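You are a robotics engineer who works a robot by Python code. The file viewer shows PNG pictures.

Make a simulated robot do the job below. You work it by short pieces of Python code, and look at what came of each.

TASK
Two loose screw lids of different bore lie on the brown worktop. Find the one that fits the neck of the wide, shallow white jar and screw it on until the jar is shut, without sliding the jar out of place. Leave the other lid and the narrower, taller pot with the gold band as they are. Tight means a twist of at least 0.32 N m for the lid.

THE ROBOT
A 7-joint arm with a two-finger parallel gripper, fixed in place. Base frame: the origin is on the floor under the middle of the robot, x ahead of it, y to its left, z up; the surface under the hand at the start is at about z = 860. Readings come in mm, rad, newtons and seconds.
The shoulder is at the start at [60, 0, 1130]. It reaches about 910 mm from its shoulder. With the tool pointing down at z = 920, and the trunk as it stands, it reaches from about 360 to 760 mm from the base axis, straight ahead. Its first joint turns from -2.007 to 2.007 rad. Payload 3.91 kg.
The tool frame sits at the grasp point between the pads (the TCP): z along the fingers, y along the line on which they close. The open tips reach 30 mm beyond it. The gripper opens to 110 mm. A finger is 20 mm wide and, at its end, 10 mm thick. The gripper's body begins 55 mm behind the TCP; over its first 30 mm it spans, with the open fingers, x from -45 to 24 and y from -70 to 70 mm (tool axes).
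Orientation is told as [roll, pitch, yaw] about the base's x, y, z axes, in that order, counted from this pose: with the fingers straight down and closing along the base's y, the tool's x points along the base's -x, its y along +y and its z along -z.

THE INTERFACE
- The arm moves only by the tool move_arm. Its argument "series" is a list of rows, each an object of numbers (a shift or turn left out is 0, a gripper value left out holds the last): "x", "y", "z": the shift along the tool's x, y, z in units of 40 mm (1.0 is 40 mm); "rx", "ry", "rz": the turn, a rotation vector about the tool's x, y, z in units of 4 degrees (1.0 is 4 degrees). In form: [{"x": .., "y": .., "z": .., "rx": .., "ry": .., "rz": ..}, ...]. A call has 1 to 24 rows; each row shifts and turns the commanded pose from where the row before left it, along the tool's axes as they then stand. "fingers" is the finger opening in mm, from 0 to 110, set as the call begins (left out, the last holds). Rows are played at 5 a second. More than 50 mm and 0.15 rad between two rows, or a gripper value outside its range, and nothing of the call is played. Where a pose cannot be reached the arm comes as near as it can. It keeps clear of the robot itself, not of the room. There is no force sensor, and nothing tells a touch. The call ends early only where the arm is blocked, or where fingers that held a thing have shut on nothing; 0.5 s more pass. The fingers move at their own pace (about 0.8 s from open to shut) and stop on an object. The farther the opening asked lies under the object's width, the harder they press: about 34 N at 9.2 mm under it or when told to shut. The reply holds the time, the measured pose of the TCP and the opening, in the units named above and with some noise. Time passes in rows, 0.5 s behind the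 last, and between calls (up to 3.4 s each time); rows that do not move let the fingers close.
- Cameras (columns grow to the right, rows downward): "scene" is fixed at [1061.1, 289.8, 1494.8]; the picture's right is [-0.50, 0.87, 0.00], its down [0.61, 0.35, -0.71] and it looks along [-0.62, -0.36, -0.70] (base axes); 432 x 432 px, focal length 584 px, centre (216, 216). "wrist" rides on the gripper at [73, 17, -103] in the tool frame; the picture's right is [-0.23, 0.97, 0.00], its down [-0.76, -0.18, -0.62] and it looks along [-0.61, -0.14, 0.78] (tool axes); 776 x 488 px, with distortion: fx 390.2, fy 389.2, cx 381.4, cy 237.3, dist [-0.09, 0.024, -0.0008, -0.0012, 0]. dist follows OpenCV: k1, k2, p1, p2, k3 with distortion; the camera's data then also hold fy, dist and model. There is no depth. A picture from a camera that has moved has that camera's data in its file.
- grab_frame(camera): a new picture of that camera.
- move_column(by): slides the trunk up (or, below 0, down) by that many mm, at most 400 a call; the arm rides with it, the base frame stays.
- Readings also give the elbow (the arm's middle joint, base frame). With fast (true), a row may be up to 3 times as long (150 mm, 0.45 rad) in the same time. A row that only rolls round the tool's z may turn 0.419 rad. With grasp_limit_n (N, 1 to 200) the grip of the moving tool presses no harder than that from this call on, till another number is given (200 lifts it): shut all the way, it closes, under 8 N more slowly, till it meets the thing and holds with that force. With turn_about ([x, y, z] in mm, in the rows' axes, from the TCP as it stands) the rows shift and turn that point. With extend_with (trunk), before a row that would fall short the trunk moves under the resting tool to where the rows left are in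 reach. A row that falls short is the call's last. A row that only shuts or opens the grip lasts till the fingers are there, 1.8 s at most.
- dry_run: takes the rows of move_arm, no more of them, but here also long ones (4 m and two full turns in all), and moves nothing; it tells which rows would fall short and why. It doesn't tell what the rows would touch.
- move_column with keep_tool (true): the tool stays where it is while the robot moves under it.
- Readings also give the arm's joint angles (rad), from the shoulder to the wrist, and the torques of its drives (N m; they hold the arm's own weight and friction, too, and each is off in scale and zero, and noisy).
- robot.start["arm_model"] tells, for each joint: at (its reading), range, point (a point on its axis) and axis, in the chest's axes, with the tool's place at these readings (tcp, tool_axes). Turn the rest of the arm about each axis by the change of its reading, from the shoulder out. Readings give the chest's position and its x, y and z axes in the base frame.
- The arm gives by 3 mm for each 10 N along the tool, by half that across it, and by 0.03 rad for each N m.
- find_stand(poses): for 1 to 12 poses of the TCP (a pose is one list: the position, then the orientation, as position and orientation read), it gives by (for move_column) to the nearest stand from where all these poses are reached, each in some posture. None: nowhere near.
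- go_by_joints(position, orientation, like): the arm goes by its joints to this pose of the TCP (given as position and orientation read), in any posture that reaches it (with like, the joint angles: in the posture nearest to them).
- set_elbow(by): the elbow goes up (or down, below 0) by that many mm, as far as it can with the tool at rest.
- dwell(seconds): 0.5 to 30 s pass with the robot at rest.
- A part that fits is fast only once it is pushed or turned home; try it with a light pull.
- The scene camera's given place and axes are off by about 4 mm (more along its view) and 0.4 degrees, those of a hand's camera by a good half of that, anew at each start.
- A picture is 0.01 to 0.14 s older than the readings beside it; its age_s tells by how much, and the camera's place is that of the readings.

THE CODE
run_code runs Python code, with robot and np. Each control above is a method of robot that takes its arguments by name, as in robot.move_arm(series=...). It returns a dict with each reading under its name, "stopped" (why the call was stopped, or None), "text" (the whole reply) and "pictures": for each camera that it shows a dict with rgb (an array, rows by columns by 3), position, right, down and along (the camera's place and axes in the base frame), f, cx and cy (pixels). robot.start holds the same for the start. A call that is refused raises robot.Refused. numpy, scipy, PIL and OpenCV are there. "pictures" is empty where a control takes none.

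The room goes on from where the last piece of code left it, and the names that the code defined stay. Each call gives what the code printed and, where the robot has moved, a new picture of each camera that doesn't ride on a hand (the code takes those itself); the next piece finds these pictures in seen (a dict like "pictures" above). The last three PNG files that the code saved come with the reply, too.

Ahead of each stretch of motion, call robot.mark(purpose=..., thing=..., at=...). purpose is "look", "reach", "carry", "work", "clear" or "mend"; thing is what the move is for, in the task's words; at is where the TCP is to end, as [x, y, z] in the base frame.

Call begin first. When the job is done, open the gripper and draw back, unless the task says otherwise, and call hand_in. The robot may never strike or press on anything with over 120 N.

Request:
begin()

```text
The code runs in /workdir/runs/start0.
clock: 0.0
position: [523.0, -69.3, 1155.7]
orientation: [0.0, -0.001, 0.001]
grip_width: 110.2
joint angles: [0.068, 0.377, -0.106, 1.695, 0.045, 1.072, -0.187]
joint torques: [3.66, -16.76, -1.82, -5.6, 0.07, 0.03, -0.14]
elbow: [238.9, -15.4, 1480.1]
trunk travel left (down, up): [-715.0, 275.0]
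chest position: [-0.2, 0.3, 1129.3]
chest axes: [[1.0, -0.0002, -0.0002], [0.0002, 1.0, 0.0], [0.0002, 0.0, 1.0]]
at 0 s; pictures: scene
```

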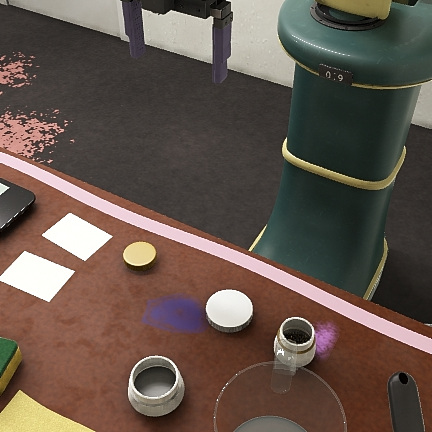

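```python
from PIL import Image
import cv2
print({k:v for k,v in robot.start.items() if k!='pictures'})
s=robot.grab_frame(camera='scene'); w=robot.grab_frame(camera='wrist')
print(s.keys())
S0=s['pictures']['scene']; W0=w['pictures']['wrist']
for p in (S0,W0): print({k:v for k,v in p.items() if k!='rgb'})
Image.fromarray(S0['rgb']).resize((1296,1296),Image.LANCZOS).save('s.png')
Image.fromarray(W0['rgb']).resize((1552,976),Image.LANCZOS).save('w.png')
```

```text
{'stopped': None, 'text': 'clock: 0.0\nposition: [523.0, -69.3, 1155.7]\norientation: [0.0, -0.001, 0.001]\ngrip_width: 110.2\njoint angles: [0.068, 0.377, -0.106, 1.695, 0.045, 1.072, -0.187]\njoint torques: [3.66, -16.76, -1.82, -5.6, 0.07, 0.03, -0.14]\nelbow: [238.9, -15.4, 1480.1]\ntrunk travel left (down, up): [-715.0, 275.0]\nchest position: [-0.2, 0.3, 1129.3]\nchest axes: [[1.0, -0.0002, -0.0002], [0.0002, 1.0, 0.0], [0.0002, 0.0, 1.0]]', 'clock': 0.0, 'position': [523.0, -69.3, 1155.7], 'orientation': [0.0, -0.001, 0.001], 'grip_width': 110.2, 'joint angles': [0.068, 0.377, -0.106, 1.695, 0.045, 1.072, -0.187], 'joint torques': [3.66, -16.76, -1.82, -5.6, 0.07, 0.03, -0.14], 'elbow': [238.9, -15.4, 1480.1], 'trunk travel left (down, up)': [-715.0, 275.0], 'chest position': [-0.2, 0.3, 1129.3], 'chest axes': [[1.0, -0.0002, -0.0002], [0.0002, 1.0, 0.0], [0.0002, 0.0, 1.0]], 'arm_model': {'at': [0.06737, 0.37751, -0.10647, 1.69402, 0.04468, 1.07233, -0.18745], 'range': [[-1.95477, 1.95477], [-0.31416, 2.70526], [-2.56563, 2.56563], [0.03491, 2.56563], [-2.86234, 2.86234], [-2.00713, 2.00713], [-3.00197, 3.00197]], 'point': [[59.8, 0.0, -99.8], [59.8, 0.0, 0.2], [102.6, -2.9, 108.6], [237.0, -16.0, 347.7], [340.9, -34.1, 332.9], [523.7, -68.8, 231.7], [523.7, -68.8, 161.7]], 'axis': [[0.0002, 0.0, -1.0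], [0.0674, 0.9977, 0.0], [0.3676, -0.0249, 0.9296], [0.1656, 0.9854, -0.0391], [0.863, -0.164, -0.4779], [0.1868, 0.9824, 0.0001], [0.0002, 0.0001, -1.0]], 'slides': [False, False, False, False, False, False, False], 'tcp': [523.7, -68.8, 26.7], 'tool_axes': [[-1.0, 0.0003, -0.0002], [0.0003, 1.0, 0.0001], [0.0002, 0.0001, -1.0]]}}
dict_keys(['stopped', 'text', 'taken', 'pictures'])
{'position': array([1061.1,  289.8, 1494.8]), 'right': array([-0.5007,  0.8656,  0.    ]), 'down': array([ 0.6054,  0.3501, -0.7148]), 'along': array([-0.6187, -0.3578, -0.6994]), 'f': 583.7, 'cx': 216.0, 'cy': 216.0, 'age_s': 0.086}
{'position': array([ 450.2,  -50.7, 1259.5]), 'right': array([2.287e-01, 9.735e-01, 3.000e-04]), 'down': array([ 0.7611, -0.179 ,  0.6234]), 'along': array([ 0.6069, -0.1423, -0.782 ]), 'f': 390.2, 'cx': 381.4, 'cy': 237.3, 'fy': 389.2, 'dist': array([-0.09  ,  0.024 , -0.0008, -0.0012,  0.    ]), 'model': 'radial', 'age_s': 0.098}
at 0 s; pictures: s.png, w.png
```

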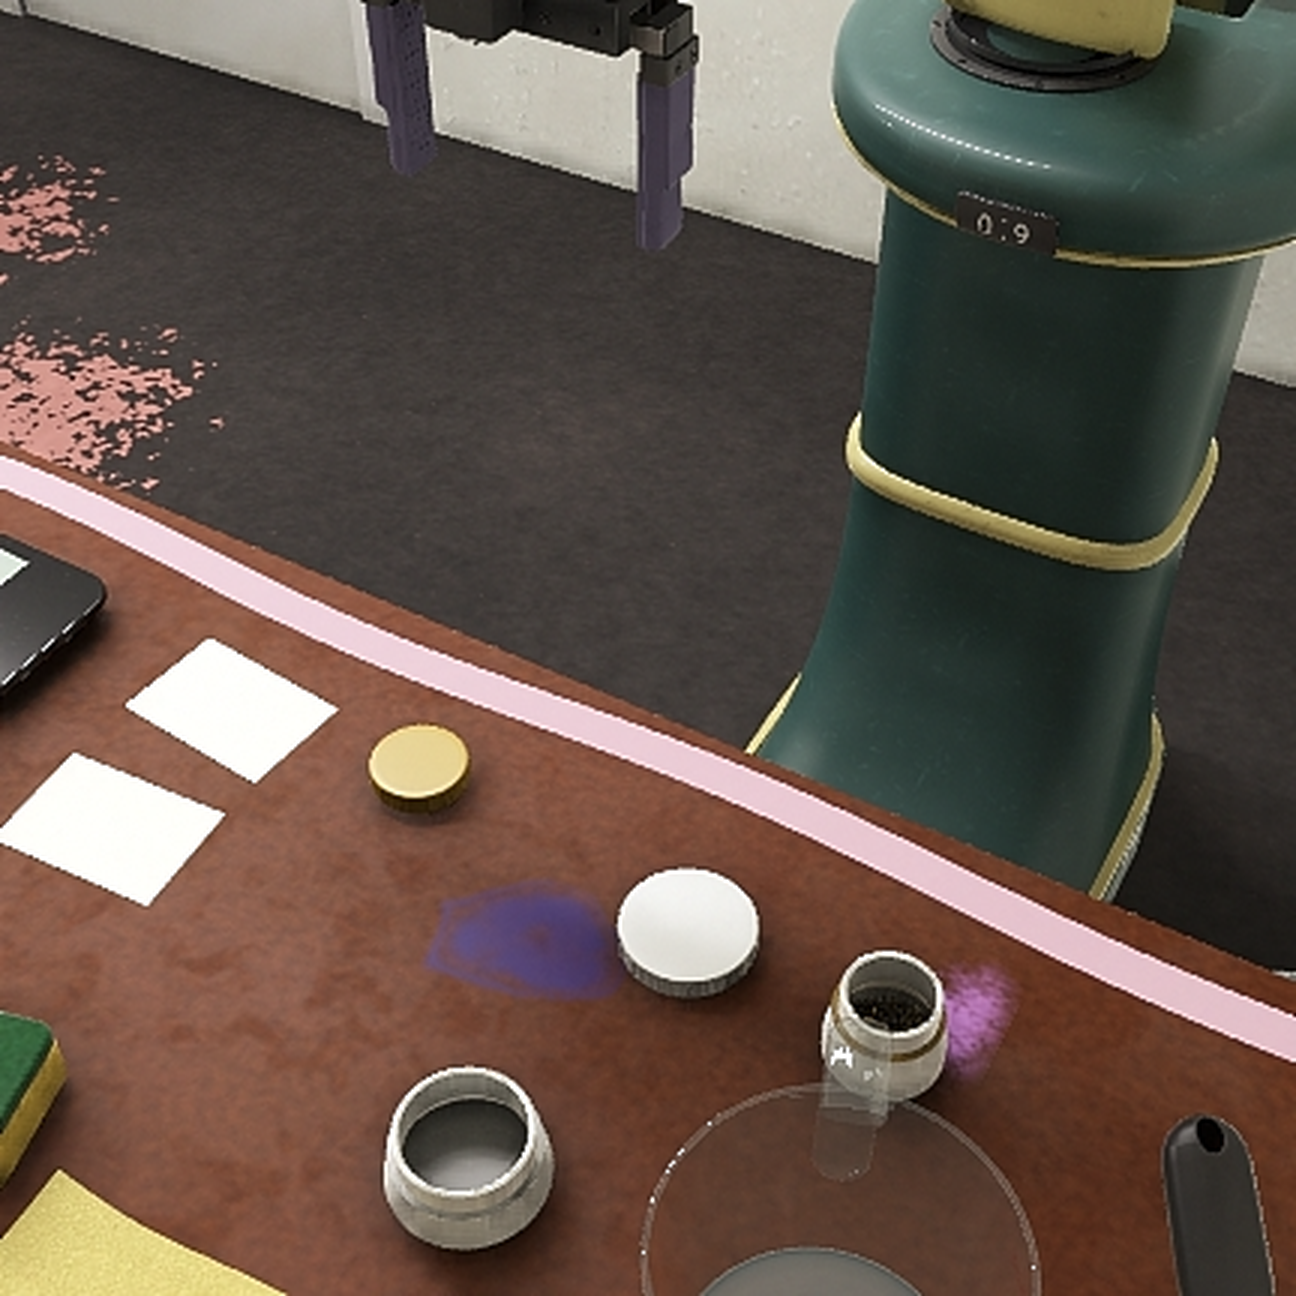

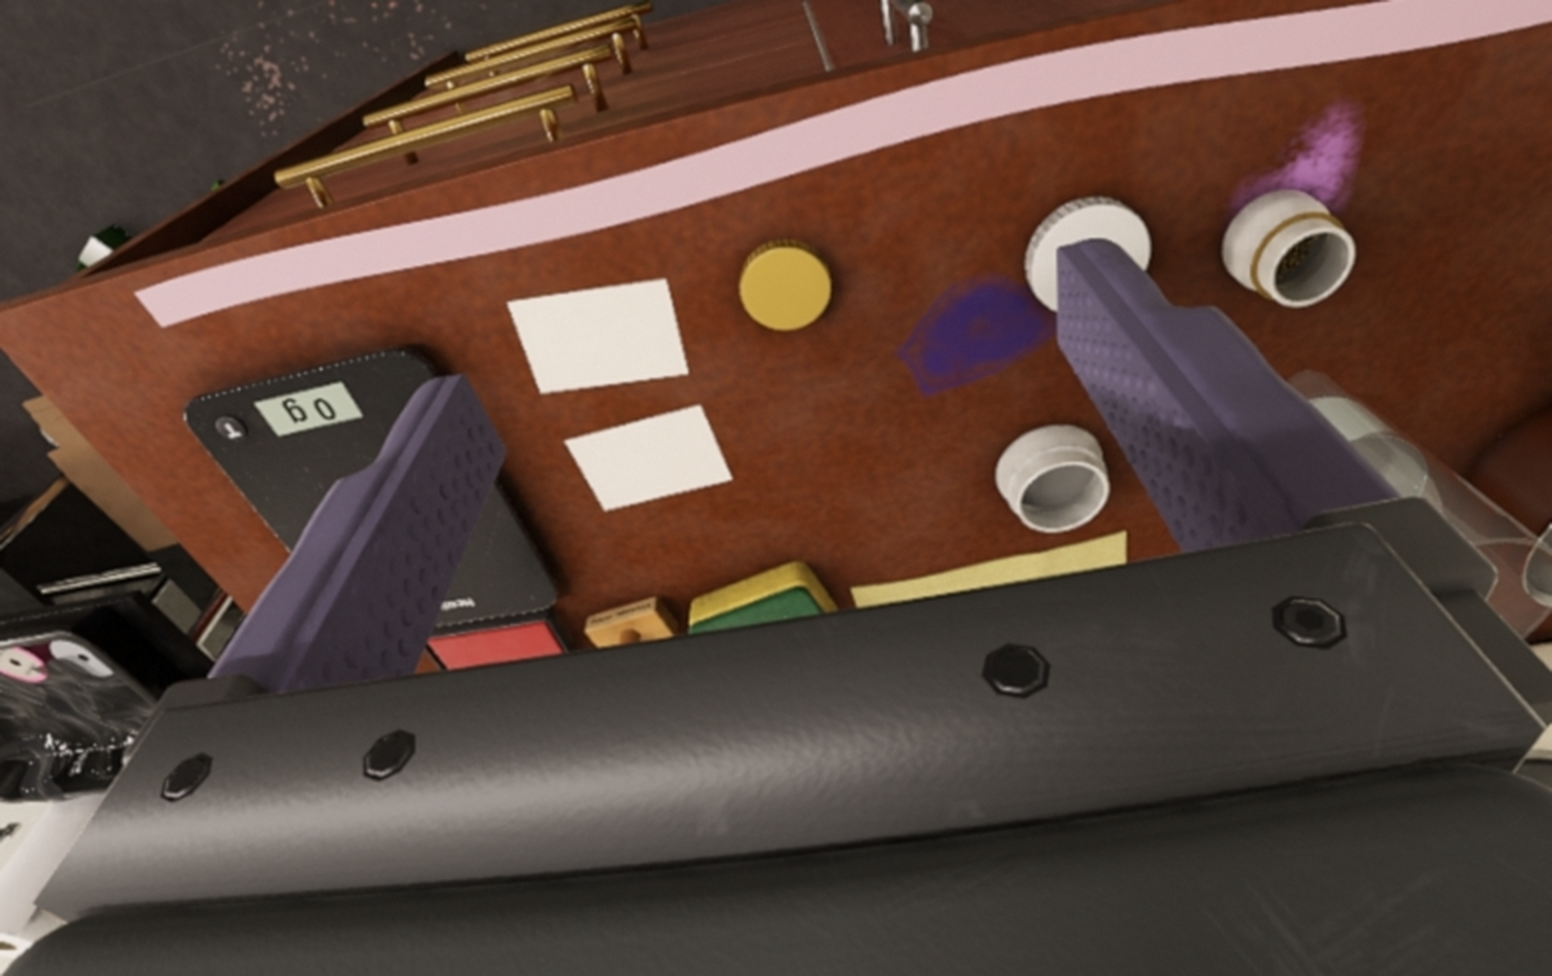

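```python
def avg(cam,n=6):
    ps=[robot.grab_frame(camera=cam)['pictures'][cam] for _ in range(n)]
    p=dict(ps[0]); p['rgb']=np.mean([q['rgb'].astype(float) for q in ps],0).round().astype(np.uint8)
    for k in ('position','right','down','along'): p[k]=np.mean([q[k] for q in ps],0)
    return p
def RR(p):
    R=np.array([p['right'],p['down'],p['along']],float)
    u,s,vt=np.linalg.svd(R); return u@vt
def proj(p,X):
    X=np.atleast_2d(np.array(X,float)); c=(X-p['position'])@RR(p).T
    x=c[:,0]/c[:,2]; y=c[:,1]/c[:,2]
    if 'dist' in p:
        k1,k2,p1,p2,k3=p['dist']; r2=x*x+y*y; g=1+k1*r2+k2*r2**2+k3*r2**3
        x,y=x*g+2*p1*x*y+p2*(r2+2*x*x), y*g+p1*(r2+2*y*y)+2*p2*x*y
    return np.c_[p['f']*x+p['cx'],p.get('fy',p['f'])*y+p['cy']]
def ray(p,uv):
    uv=np.atleast_2d(np.array(uv,float))
    K=np.array([[p['f'],0,p['cx']],[0,p.get('fy',p['f']),p['cy']],[0,0,1]])
    n=cv2.undistortPointsIter(uv.reshape(-1,1,2),K,np.array(p.get('dist',np.zeros(5)),float),None,None,(3,100,1e-9)).reshape(-1,2)
    d=np.c_[n,np.ones(len(n))]@RR(p); return d/np.linalg.norm(d,axis=1)[:,None]
def onz(p,uv,z):
    d=ray(p,uv); t=(z-p['position'][2])/d[:,2]; return p['position']+d*t[:,None]
def tri(*obs):
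    A=np.zeros((3,3)); b=np.zeros(3)
    for p,uv in obs:
        d=ray(p,uv)[0]; M=np.eye(3)-np.outer(d,d); A+=M; b+=M@p['position']
    X=np.linalg.solve(A,b); return X,[ (proj(p,X)[0]-uv).round(1) for p,uv in obs]
def crop(p,box,k,name=None,curves=()):
    im=np.array(Image.fromarray(p['rgb']).crop(box).resize(((box[2]-box[0])*k,(box[3]-box[1])*k),Image.BICUBIC))
    for c,col in curves:
        q=((np.array(c)+0.5-np.array(box[:2]))*k-0.5)
        for a in q: cv2.circle(im,tuple(int(round(v)) for v in a),1,col,-1)
    if name: Image.fromarray(im).save(name)
    return im
S0=avg('scene'); W0=avg('wrist')
for a,b in [((211,638),(508,301)),((337,709),(666,279)),((256,783),(688,373)),((126,705),(541,393)),((75,753),(565,440)),((224,813),(701,405)),((148,905),(732,479)),((419,761),(785,288)),((467,1131),(1063,496)),((891,993),(1314,269))]:
    print(tri((S0,np.array(a)/3-0.5+1/6),(W0,np.array(b)/2-0.25)))
crop(S0,(110,270,330,432),6,'s.png'); crop(W0,(480,80,700,280),6,'w.png')
```

```text
(array([ 606.37257854, -235.94483754,  859.27012567]), [array([0.7, 0.4]), array([-0.9,  0.7])])
(array([ 614.95506201, -145.89259299,  860.41435823]), [array([1.5, 0.5]), array([-1.6,  1.4])])
(array([ 674.44832624, -150.11199755,  861.20292781]), [array([0.9, 0.3]), array([-0.8,  0.7])])
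(array([ 666.63742727, -240.24804278,  861.39776518]), [array([0.3, 0.2]), array([-0.4,  0.3])])
(array([ 703.44611532, -239.73213902,  860.99050855]), [array([0.4, 0.2]), array([-0.4,  0.4])])
(array([ 697.57885791, -149.2317356 ,  862.74064777]), [array([1.4, 0.6]), array([-1.3,  1.1])])
(array([ 756.96764256, -144.46467429,  863.24191426]), [array([0.8, 0.3]), array([-0.6,  0.5])])
(array([630.32101745, -83.06103338, 871.55000595]), [array([1.9, 0.5]), array([-2. ,  1.7])])
(array([792.68125247,  57.44342181, 895.82864397]), [array([2.4, 0.3]), array([-1.8,  1.3])])
(array([660.22417709, 175.69206286, 908.6522607 ]), [array([ 4.5, -0.8]), array([-5.6,  3.1])])
at 0 s; pictures: s.png, w.png
```

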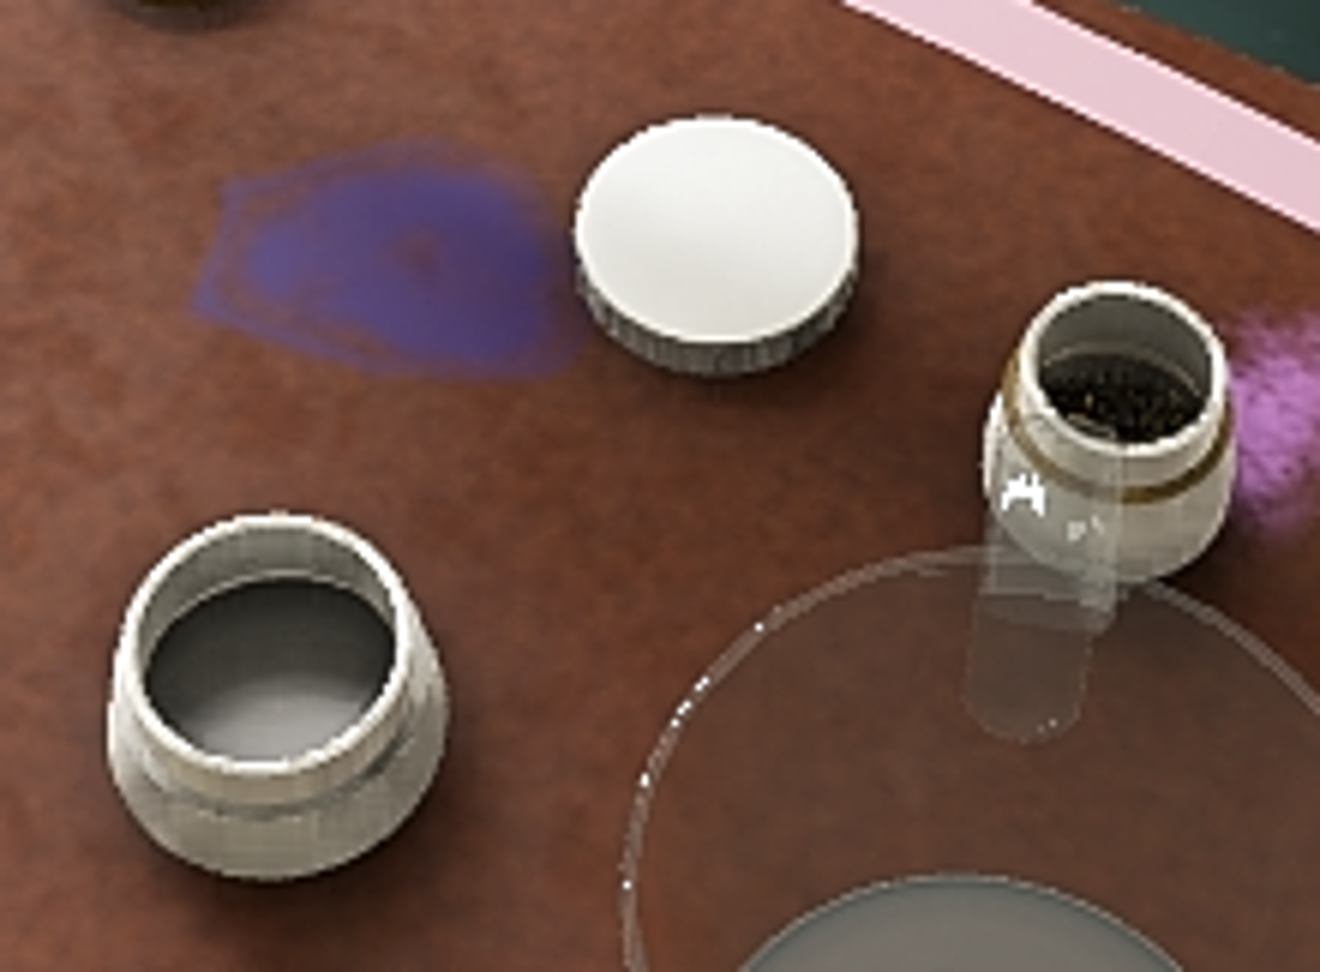

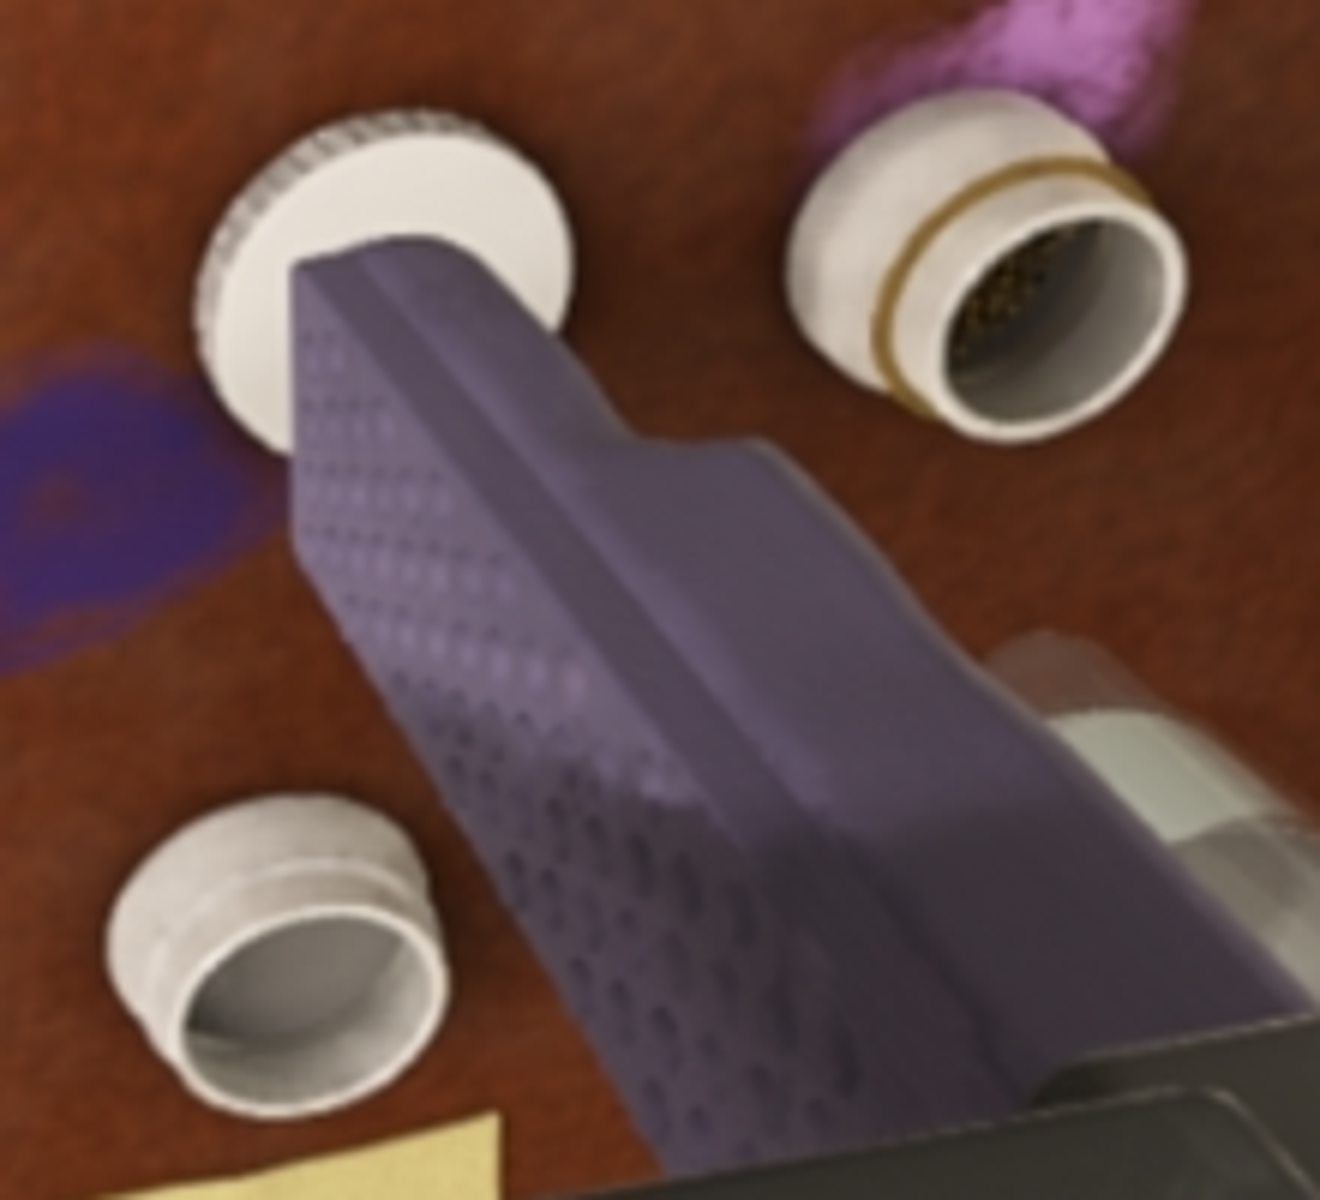

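```python
from scipy.optimize import least_squares
def circ(c,r,z,n=120):
    t=np.linspace(0,2*np.pi,n,endpoint=False); return np.c_[c[0]+r*np.cos(t),c[1]+r*np.sin(t),np.full(n,z)]
def fitc(P):
    A=np.c_[2*P[:,:2],np.ones(len(P))]; s=np.linalg.lstsq(A,(P[:,:2]**2).sum(1),rcond=None)[0]
    r=np.sqrt(s[2]+s[0]**2+s[1]**2); return s[:2].round(1),round(2*r,1),round(np.std(np.linalg.norm(P[:,:2]-s[:2],axis=1)),2)
def un(pts,box,k): return (np.array(pts,float)+0.5)/k-0.5+np.array(box[:2])
bs=(110,270); bw=(480,80)
jarS=un([(275,512),(411,640),(262,777),(123,655),(165,555),(375,550),(370,737),(160,740)],bs,6)
jarW=un([(345,905),(447,990),(280,1118),(177,1035),(230,945),(420,932),(390,1080),(205,1093)],bw,6)
lidS=un([(716,115),(858,232),(716,345),(574,232),(615,150),(818,150),(818,313),(615,313)],bs,6)
lidW=un([(430,132),(574,260),(213,340),(285,455),(300,183),(530,168),(558,330),(235,410)],bw,6)
potS=un([(1120,281),(1228,372),(1127,457),(1019,365),(1050,305),(1198,308),(1200,433),(1050,430)],bs,6)
potW=un([(1100,199),(1187,280),(1010,442),(923,360),(980,250),(1130,390),(1165,222),(950,422)],bw,6)
for z in (890,895,900,905): print('jar',z,fitc(onz(S0,jarS,z)),fitc(onz(W0,jarW,z)))
for z in (870,875,880): print('lid',z,fitc(onz(S0,lidS,z)),fitc(onz(W0,lidW,z)))
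for z in (905,910,915,920): print('pot',z,fitc(onz(S0,potS,z)),fitc(onz(W0,potW,z)))
print('gold',fitc(onz(S0,un([(369,762),(470,762),(420,724),(419,799)],(0,0),3),872)))
jug=un([(622,900),(640,780),(700,680),(760,622),(980,547),(1180,590),(1315,705)],bs,6)
for z in (960,1000,1040,1080,1120): print('jug',z,fitc(onz(S0,jug,z)))
jb=un([(745,968),(830,905),(955,876),(1080,900),(1178,968)],bs,6)
for z in (865,900,940): print('jugbase',z,fitc(onz(S0,jb,z)))
for yaw in (0,1.5,-1.5,2.7,-2.7):
    print(yaw,robot.find_stand(poses=[[793,57,915,0,0,yaw],[793,57,960,0,0,yaw],[660,85,895,0,0,yaw]])['text'])
crop(W0,(616,140,776,360),6,'w.png')
```

```text
jar 890 (array([791.5,  51.3]), np.float64(56.5), np.float64(0.47)) (array([798.4,  61.8]), np.float64(57.3), np.float64(0.41))
jar 895 (array([793.7,  53.3]), np.float64(56.1), np.float64(0.46)) (array([793.7,  60.3]), np.float64(56.6), np.float64(0.4))
jar 900 (array([795.9,  55.3]), np.float64(55.6), np.float64(0.46)) (array([789. ,  58.7]), np.float64(55.8), np.float64(0.4))
jar 905 (array([798.2,  57.2]), np.float64(55.1), np.float64(0.45)) (array([784.3,  57.2]), np.float64(55.0), np.float64(0.39))
lid 870 (array([649.2,  71.3]), np.float64(62.6), np.float64(0.25)) (array([651. ,  82.1]), np.float64(63.9), np.float64(0.2))
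lid 875 (array([652.5,  73. ]), np.float64(62.1), np.float64(0.25)) (array([648.4,  80.3]), np.float64(63.1), np.float64(0.2))
lid 880 (array([655.8,  74.8]), np.float64(61.6), np.float64(0.25)) (array([645.8,  78.6]), np.float64(62.2), np.float64(0.2))
pot 905 (array([661.5, 171.1]), np.float64(42.1), np.float64(0.52)) (array([659. , 181.6]), np.float64(43.5), np.float64(0.27))
pot 910 (array([664.9, 172.1]), np.float64(41.7), np.float64(0.52)) (array([656.1, 178.3]), np.float64(42.9), np.float64(0.26))
pot 915 (array([668.3, 173.1]), np.float64(41.4), np.float64(0.52)) (array([653.1, 175. ]), np.float64(42.3), np.float64(0.26))
pot 920 (array([671.7, 174.1]), np.float64(41.0), np.float64(0.51)) (array([650.2, 171.7]), np.float64(41.6), np.float64(0.26))
gold (array([631. , -85.5]), np.float64(48.2), np.float64(0.0))
jug 960 (array([799.5, 208.4]), np.float64(126.0), np.float64(0.43))
jug 1000 (array([819.1, 214.5]), np.float64(116.5), np.float64(0.4))
jug 1040 (array([838.6, 220.6]), np.float64(107.1), np.float64(0.37))
jug 1080 (array([858.2, 226.7]), np.float64(97.7), np.float64(0.33))
jug 1120 (array([877.8, 232.8]), np.float64(88.3), np.float64(0.3))
jugbase 865 (array([802.6, 210.2]), np.float64(107.7), np.float64(0.17))
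jugbase 900 (array([816.9, 214.6]), np.float64(101.7), np.float64(0.16))
jugbase 940 (array([833.4, 219.7]), np.float64(94.9), np.float64(0.15))
0 by: None
1.5 by: None
-1.5 by: None
2.7 by: None
-2.7 by: None
at 0 s; pictures: scene, w.png
```

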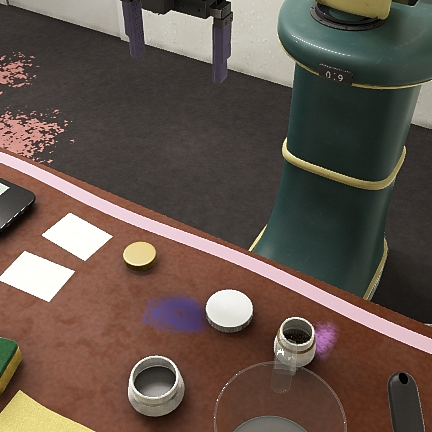

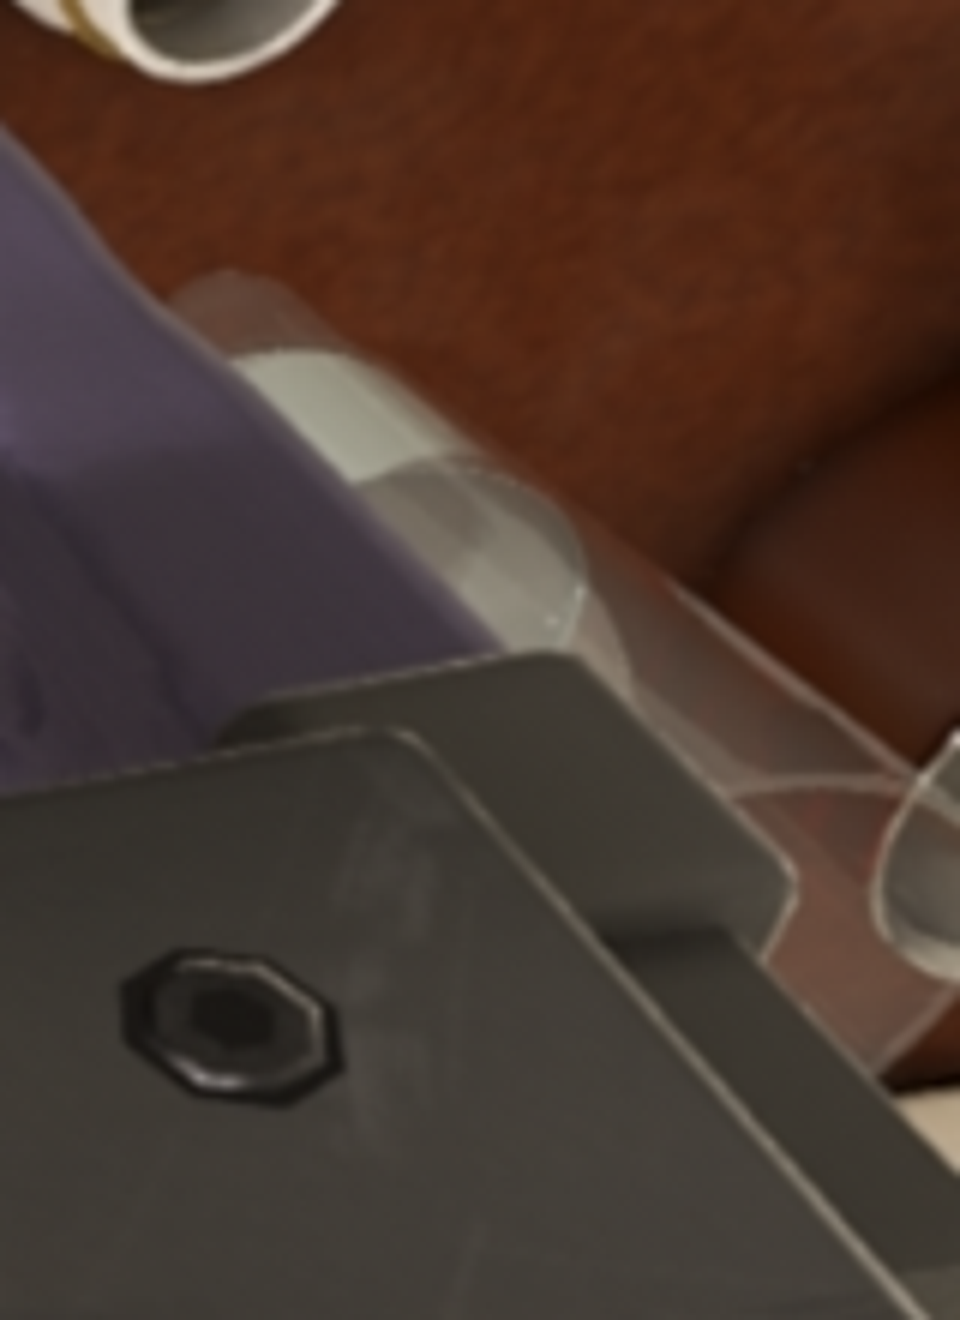

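```python
from scipy.spatial.transform import Rotation as Rot, Slerp
R0=np.diag([-1.,1,-1])
def Rrpy(o): return Rot.from_euler('xyz',o).as_matrix()@R0
def Rty(t,y): return Rrpy([0,-np.radians(t),np.radians(y)])
def rpy(R): return Rot.from_matrix(R@R0).as_euler('xyz')
def rows_from(p,R,poses):
    out=[]
    for q,Q in poses:
        d=R.T@(q-p)/40; r=np.degrees(Rot.from_matrix(R.T@Q).as_rotvec())/4
        out.append(dict(x=float(d[0]),y=float(d[1]),z=float(d[2]),rx=float(r[0]),ry=float(r[1]),rz=float(r[2]))); p,R=q,Q
    return out
J=np.array([793,58,890.])
for t in (15,20,25,30):
    res=[]
    for y in (-60,-45,-30,0,30,45,55,60,65,70):
        R=Rty(t,y); p=J-R[:,2]*24
        res.append((y,robot.find_stand(poses=[list(p)+list(rpy(R))])['text']))
    print(t,res)
# camera mount
p0=np.array(robot.start['position']); Rs=Rrpy(robot.start['orientation'])
camT=Rs.T@(W0['position']-p0); camR=RR(W0)@Rs
print(camT,camR)
def vcam(p,R):
    c=dict(W0); c['position']=p+R@camT; A=camR@R.T; c['right'],c['down'],c['along']=A; return c
ims=[]
for y,h in ((20,120),(35,120),(20,50),(35,50)):
    R=Rty(25,y); p=np.array([650,80,868.+h])-R[:,2]*24-np.array([R[0,2],R[1,2],0])*h*0.8
    c=vcam(p,R); im=W0['rgb'].copy()
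    for cc,r,z,col in (((650,80),31,874,(0,255,0)),((793,58),28,896,(0,255,255)),((793,58),34,862,(0,255,255)),((660,178),21,905,(255,255,0)),((825,216),57,1020,(255,0,0)),((825,216),50,862,(255,0,0))):
        for a in proj(c,circ(cc,r,z)): cv2.circle(im,(int(a[0]),int(a[1])),1,col,-1)
    ims.append(im)
Image.fromarray(np.vstack([np.hstack(ims[:2]),np.hstack(ims[2:])])).save('v.png')
```

```text
15 [(-60, 'by: None'), (-45, 'by: None'), (-30, 'by: None'), (0, 'by: None'), (30, 'by: None'), (45, 'by: None'), (55, 'by: None'), (60, 'by: None'), (65, 'by: None'), (70, 'by: None')]
20 [(-60, 'by: None'), (-45, 'by: None'), (-30, 'by: None'), (0, 'by: 0.0'), (30, 'by: 0.0'), (45, 'by: None'), (55, 'by: None'), (60, 'by: None'), (65, 'by: None'), (70, 'by: None')]
25 [(-60, 'by: None'), (-45, 'by: None'), (-30, 'by: 0.0'), (0, 'by: 0.0'), (30, 'by: 0.0'), (45, 'by: 0.0'), (55, 'by: None'), (60, 'by: None'), (65, 'by: None'), (70, 'by: None')]
30 [(-60, 'by: None'), (-45, 'by: 0.0'), (-30, 'by: 0.0'), (0, 'by: 0.0'), (30, 'by: 0.0'), (45, 'by: 0.0'), (55, 'by: None'), (60, 'by: None'), (65, 'by: None'), (70, 'by: None')]
[  72.67752723   18.67279069 -103.87272945] [[-2.29664712e-01  9.73269805e-01 -8.56170576e-05]
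 [-7.61601491e-01 -1.79771624e-01 -6.22611702e-01]
 [-6.05984561e-01 -1.42926731e-01  7.82530933e-01]]
at 0 s; pictures: scene, v.png
```

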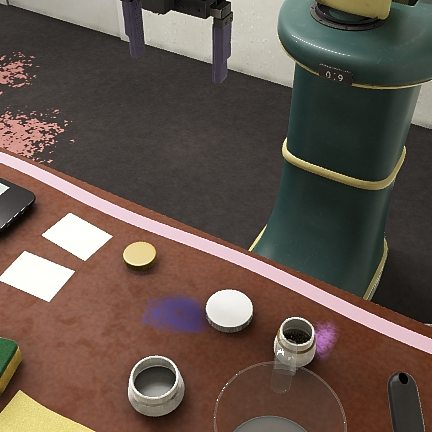

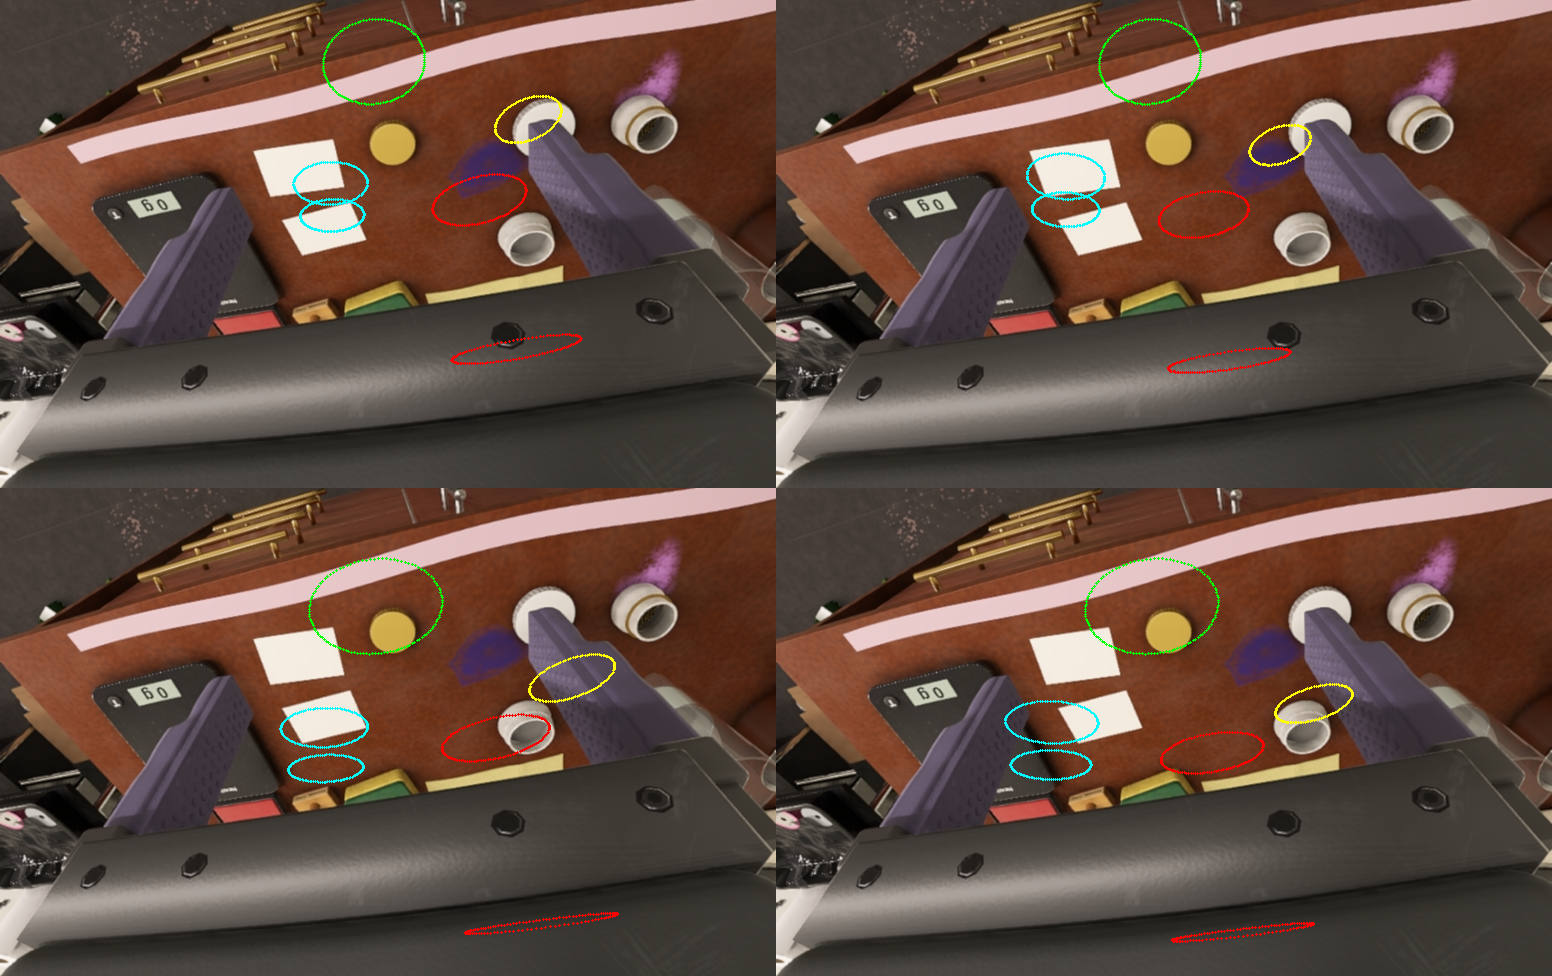

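```python
for t in (20,25,30,35):
  for sgn in (1,-1):
    ys=[0]+[sgn*a for a in range(10,85,5)]
    poses=[(J-Rty(t,y)[:,2]*24,Rty(t,y)) for y in ys]
    r=robot.dry_run(series=rows_from(p0,Rs,poses))
    print(t,sgn,r['text'][:500].replace('\n',' | '))
print(r.keys()); print(ys)
```

```text
20 1 would fall short: row 15, 16 (row 15: the arm is stretched; short by 3.0 mm and 0.105 rad; no clear posture reaches the last pose from here; it does with the tool turned by [-0.087, -0.489, -0.175] rad about the base axes; with extend_with the robot looks for a place from which the rows are in reach)
20 -1 would fall short: row 13, 14, 15, 16 (row 13: the arm is stretched; short by 2.0 mm and 0.087 rad; no clear posture reaches the last pose from here; it does with the tool turned by [0.087, -0.489, 0.175] rad about the base axes; with extend_with the robot looks for a place from which the rows are in reach)
25 1 would fall short: row 15, 16 (row 15: the arm is stretched; short by 2.0 mm and 0.052 rad; no clear posture reaches the last pose from here; it does with the tool turned by [-0.087, -0.471, -0.227] rad about the base axes; with extend_with the robot looks for a place from which the rows are in reach)
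25 -1 would fall short: row 14, 15, 16 (row 14: the arm is stretched; short by 3.0 mm and 0.122 rad; no clear posture reaches the last pose from here; it does with the tool turned by [0.087, -0.471, 0.227] rad about the base axes; with extend_with the robot looks for a place from which the rows are in reach)
30 1 would fall short: row 16 (row 16: the arm is stretched; short by 3.0 mm and 0.105 rad; no clear posture reaches the last pose from here; it does with the tool turned by [-0.087, -0.454, -0.262] rad about the base axes; with extend_with the robot looks for a place from which the rows are in reach)
30 -1 would fall short: row 14, 15, 16 (row 14: the arm is stretched; short by 2.0 mm and 0.087 rad; no clear posture reaches the last pose from here; it does with the tool turned by [0.07, -0.454, 0.262] rad about the base axes; with extend_with the robot looks for a place from which the rows are in reach)
35 1 would fall short: row 16 (row 16: the arm is stretched; short by 2.0 mm and 0.087 rad; no clear posture reaches the last pose from here; it does with the tool turned by [-0.07, -0.419, -0.297] rad about the base axes; with extend_with the robot looks for a place from which the rows are in reach)
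35 -1 would fall short: row 14, 15, 16 (row 14: the arm is stretched; short by 2.0 mm and 0.07 rad; no clear posture reaches the last pose from here; it does with the tool turned by [0.07, -0.419, 0.297] rad about the base axes; with extend_with the robot looks for a place from which the rows are in reach)
dict_keys(['stopped', 'text', 'would fall short', 'pictures'])
[0, -10, -15, -20, -25, -30, -35, -40, -45, -50, -55, -60, -65, -70, -75, -80]
at 0 s; pictures: scene
```

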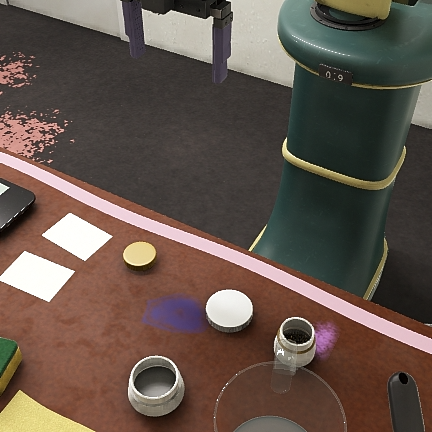

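```python
cmd=[p0.copy(),Rs.copy()]
LOG=[]
def play(poses,**kw):
    r=robot.move_arm(series=rows_from(cmd[0],cmd[1],poses),**kw)
    cmd[0],cmd[1]=np.array(poses[-1][0]),np.array(poses[-1][1]); LOG.append((cmd[0].copy(),cmd[1].copy(),r))
    e=Rot.from_matrix(Rrpy(r['orientation'])@cmd[1].T).as_rotvec()
    print('stopped',r['stopped'],'t',r['clock'],'pos',r['position'],'dp',(np.array(r['position'])-cmd[0]).round(1),'drot',e.round(4),'grip',r['grip_width'],'\n  q',r['joint angles'],'tau',r['joint torques'],'chest',r['chest position'],'elbow',r['elbow'])
    return r
def ease(n): 
    s=np.arange(1,n+1)/n; return s*s*(3-2*s)
def line(p,R,n,a=None):
    a=a or cmd
    sl=Slerp([0,1],Rot.from_matrix([a[1],R])); return [(a[0]+(np.array(p)-a[0])*s,sl(min(s,1)).as_matrix()) for s in ease(n)]
Rg=Rty(25,25); G=np.array([650,79,872.])
pa=G-Rg[:,2]*(24+125)
poses=line(pa,Rg,10)
print(pa,robot.dry_run(series=rows_from(cmd[0],cmd[1],poses))['text'])
robot.mark(purpose='reach',thing='white screw lid',at=[float(v) for v in pa])
r=play(poses)
print(r['text'],r['pictures'].keys())
W1=avg('wrist'); S1=avg('scene')
Image.fromarray(W1['rgb']).resize((1552,976),Image.LANCZOS).save('w.png')
```

```text
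[ 592.92968899   52.38767692 1007.03986027] every row is in reach
stopped None t 2.5 pos [594.0, 52.5, 1005.5] dp [ 1.1  0.1 -1.5] drot [ 0.0011 -0.0024  0.0027] grip 110.2 
  q [0.145, 0.611, 0.241, 1.95, 0.173, 0.192, -0.574] tau [4.09, -19.27, 0.1, -3.92, 0.07, -0.5, -0.19] chest [-0.2, 0.2, 1129.3] elbow [311.2, -29.3, 1424.6]
clock: 2.5
position: [594.0, 52.5, 1005.5]
orientation: [0.0, -0.439, 0.439]
grip_width: 110.2
joint angles: [0.145, 0.611, 0.241, 1.95, 0.173, 0.192, -0.574]
joint torques: [4.09, -19.27, 0.1, -3.92, 0.07, -0.5, -0.19]
elbow: [311.2, -29.3, 1424.6]
joints allow a turn about the tool's z of: [4.538, -3.665]
trunk travel left (down, up): [-715.0, 275.0]
chest position: [-0.2, 0.2, 1129.3]
chest axes: [[1.0, -0.0002, -0.0002], [0.0002, 1.0, 0.0001], [0.0002, -0.0001, 1.0]] dict_keys([])
at 2 s; pictures: scene, w.png
```

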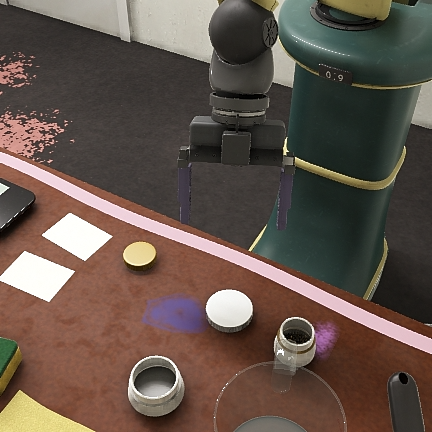

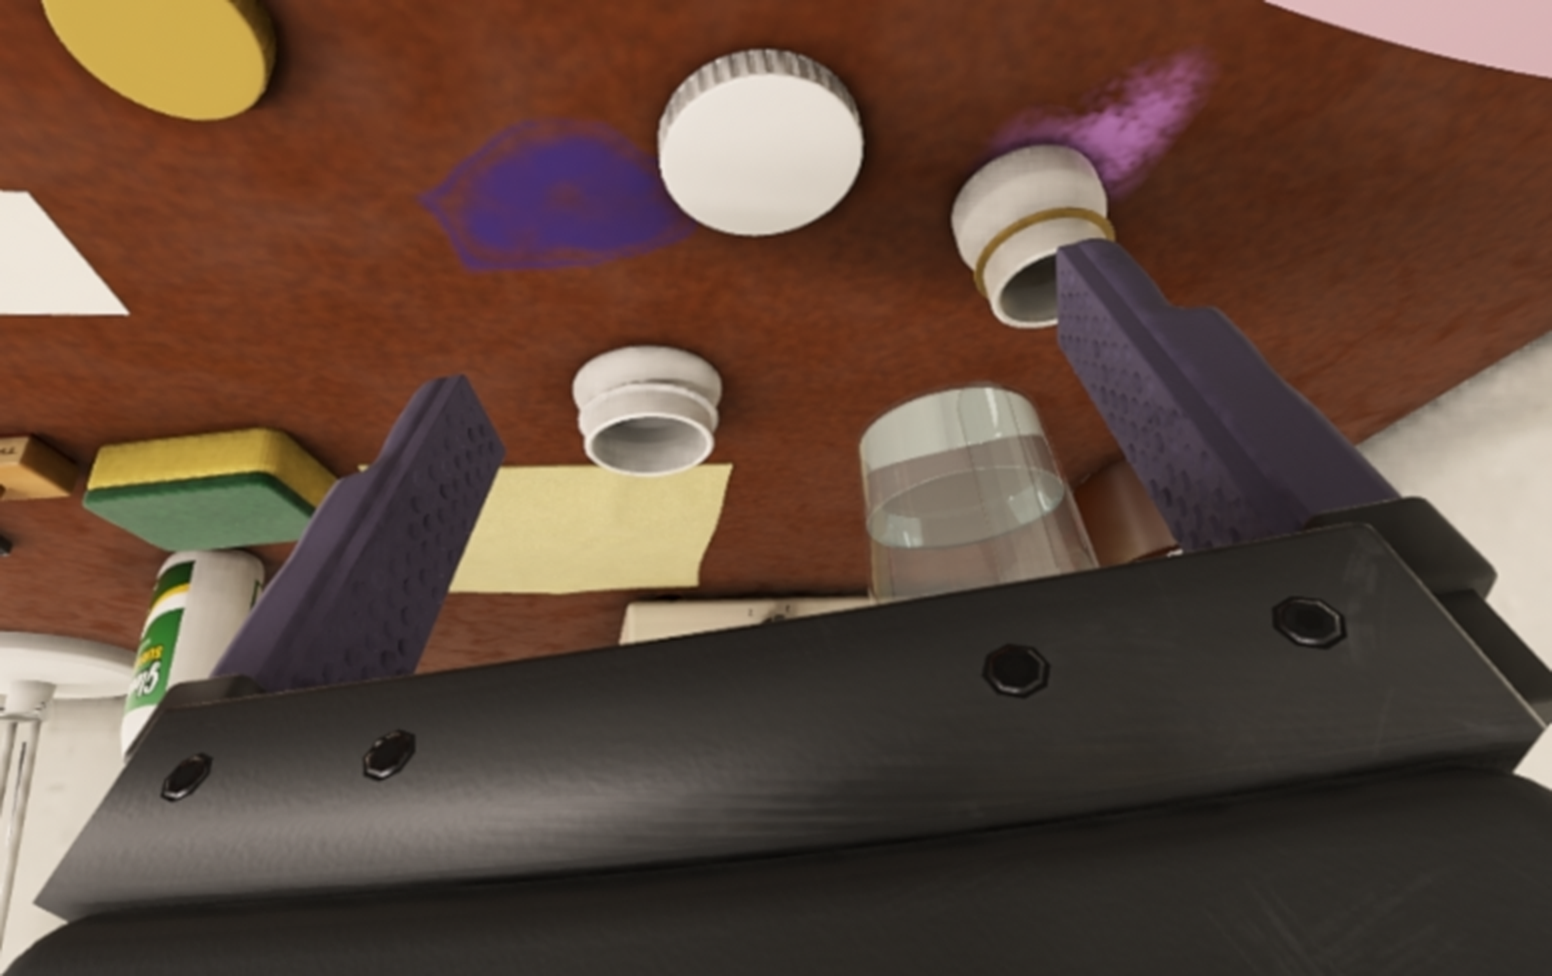

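```python
from scipy.ndimage import map_coordinates, gaussian_filter1d
def edges(p,pts,w=5,ch=2,sign=-1,sel=None,thr=6):
    # pts: closed curve in px; search along outward normal for strongest edge
    im=p['rgb'][...,ch].astype(float); c=pts.mean(0)
    tg=np.roll(pts,-1,0)-np.roll(pts,1,0); n=np.c_[tg[:,1],-tg[:,0]]; n/=np.linalg.norm(n,axis=1)[:,None]
    n*=np.sign(((pts-c)*n).sum(1))[:,None]; s=np.arange(-w,w+.01,.1); out=[]
    for i,(a,b) in enumerate(zip(pts,n)):
        if sel is not None and not sel(a,b): continue
        q=a+s[:,None]*b; v=map_coordinates(im,[q[:,1],q[:,0]],order=1,mode='nearest')
        g=sign*gaussian_filter1d(v,5,order=1)*10; k=g.argmax()
        if g[k]>thr and 2<k<len(s)-3: out.append(q[k])
    return np.array(out)
def ell(cx,cy,a,b,n=90):
    t=np.linspace(0,2*np.pi,n,endpoint=False); return np.c_[cx+a*np.cos(t),cy+b*np.sin(t)]
crop(W1,(270,160,380,250),12,'a.png'); crop(W1,(315,15,445,130),10,'b.png'); crop(W1,(410,175,600,310),7,'c.png')
print(tri((W0,np.array((688,373))/2-.25),(W1,np.array((28,192))/2-.25)))
print(tri((W0,np.array((701,405))/2-.25),(W1,np.array((28,192))/2-.25)))
print(tri((W0,np.array((732,479))/2-.25),(W1,np.array((129,314))/2-.25)))
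print(tri((W0,np.array((1126,532))/2-.25),(W1,np.array((732,464))/2-.25)))
```

```text
(array([ 672.41328315, -140.80669964,  876.70288971]), [array([5.4, 4.7]), array([-14.3, -11.8])])
(array([ 693.67115578, -147.10549281,  865.32707869]), [array([-0.6, -0.7]), array([1.6, 1.6])])
(array([ 754.00295434, -143.53034571,  865.00620957]), [array([-0.6, -0.5]), array([1.1, 0.9])])
(array([869.01111891, 114.73981345, 860.66717662]), [array([-0.6, -0. ]), array([0.7, 0.2])])
at 2 s; pictures: a.png, b.png, c.png
```

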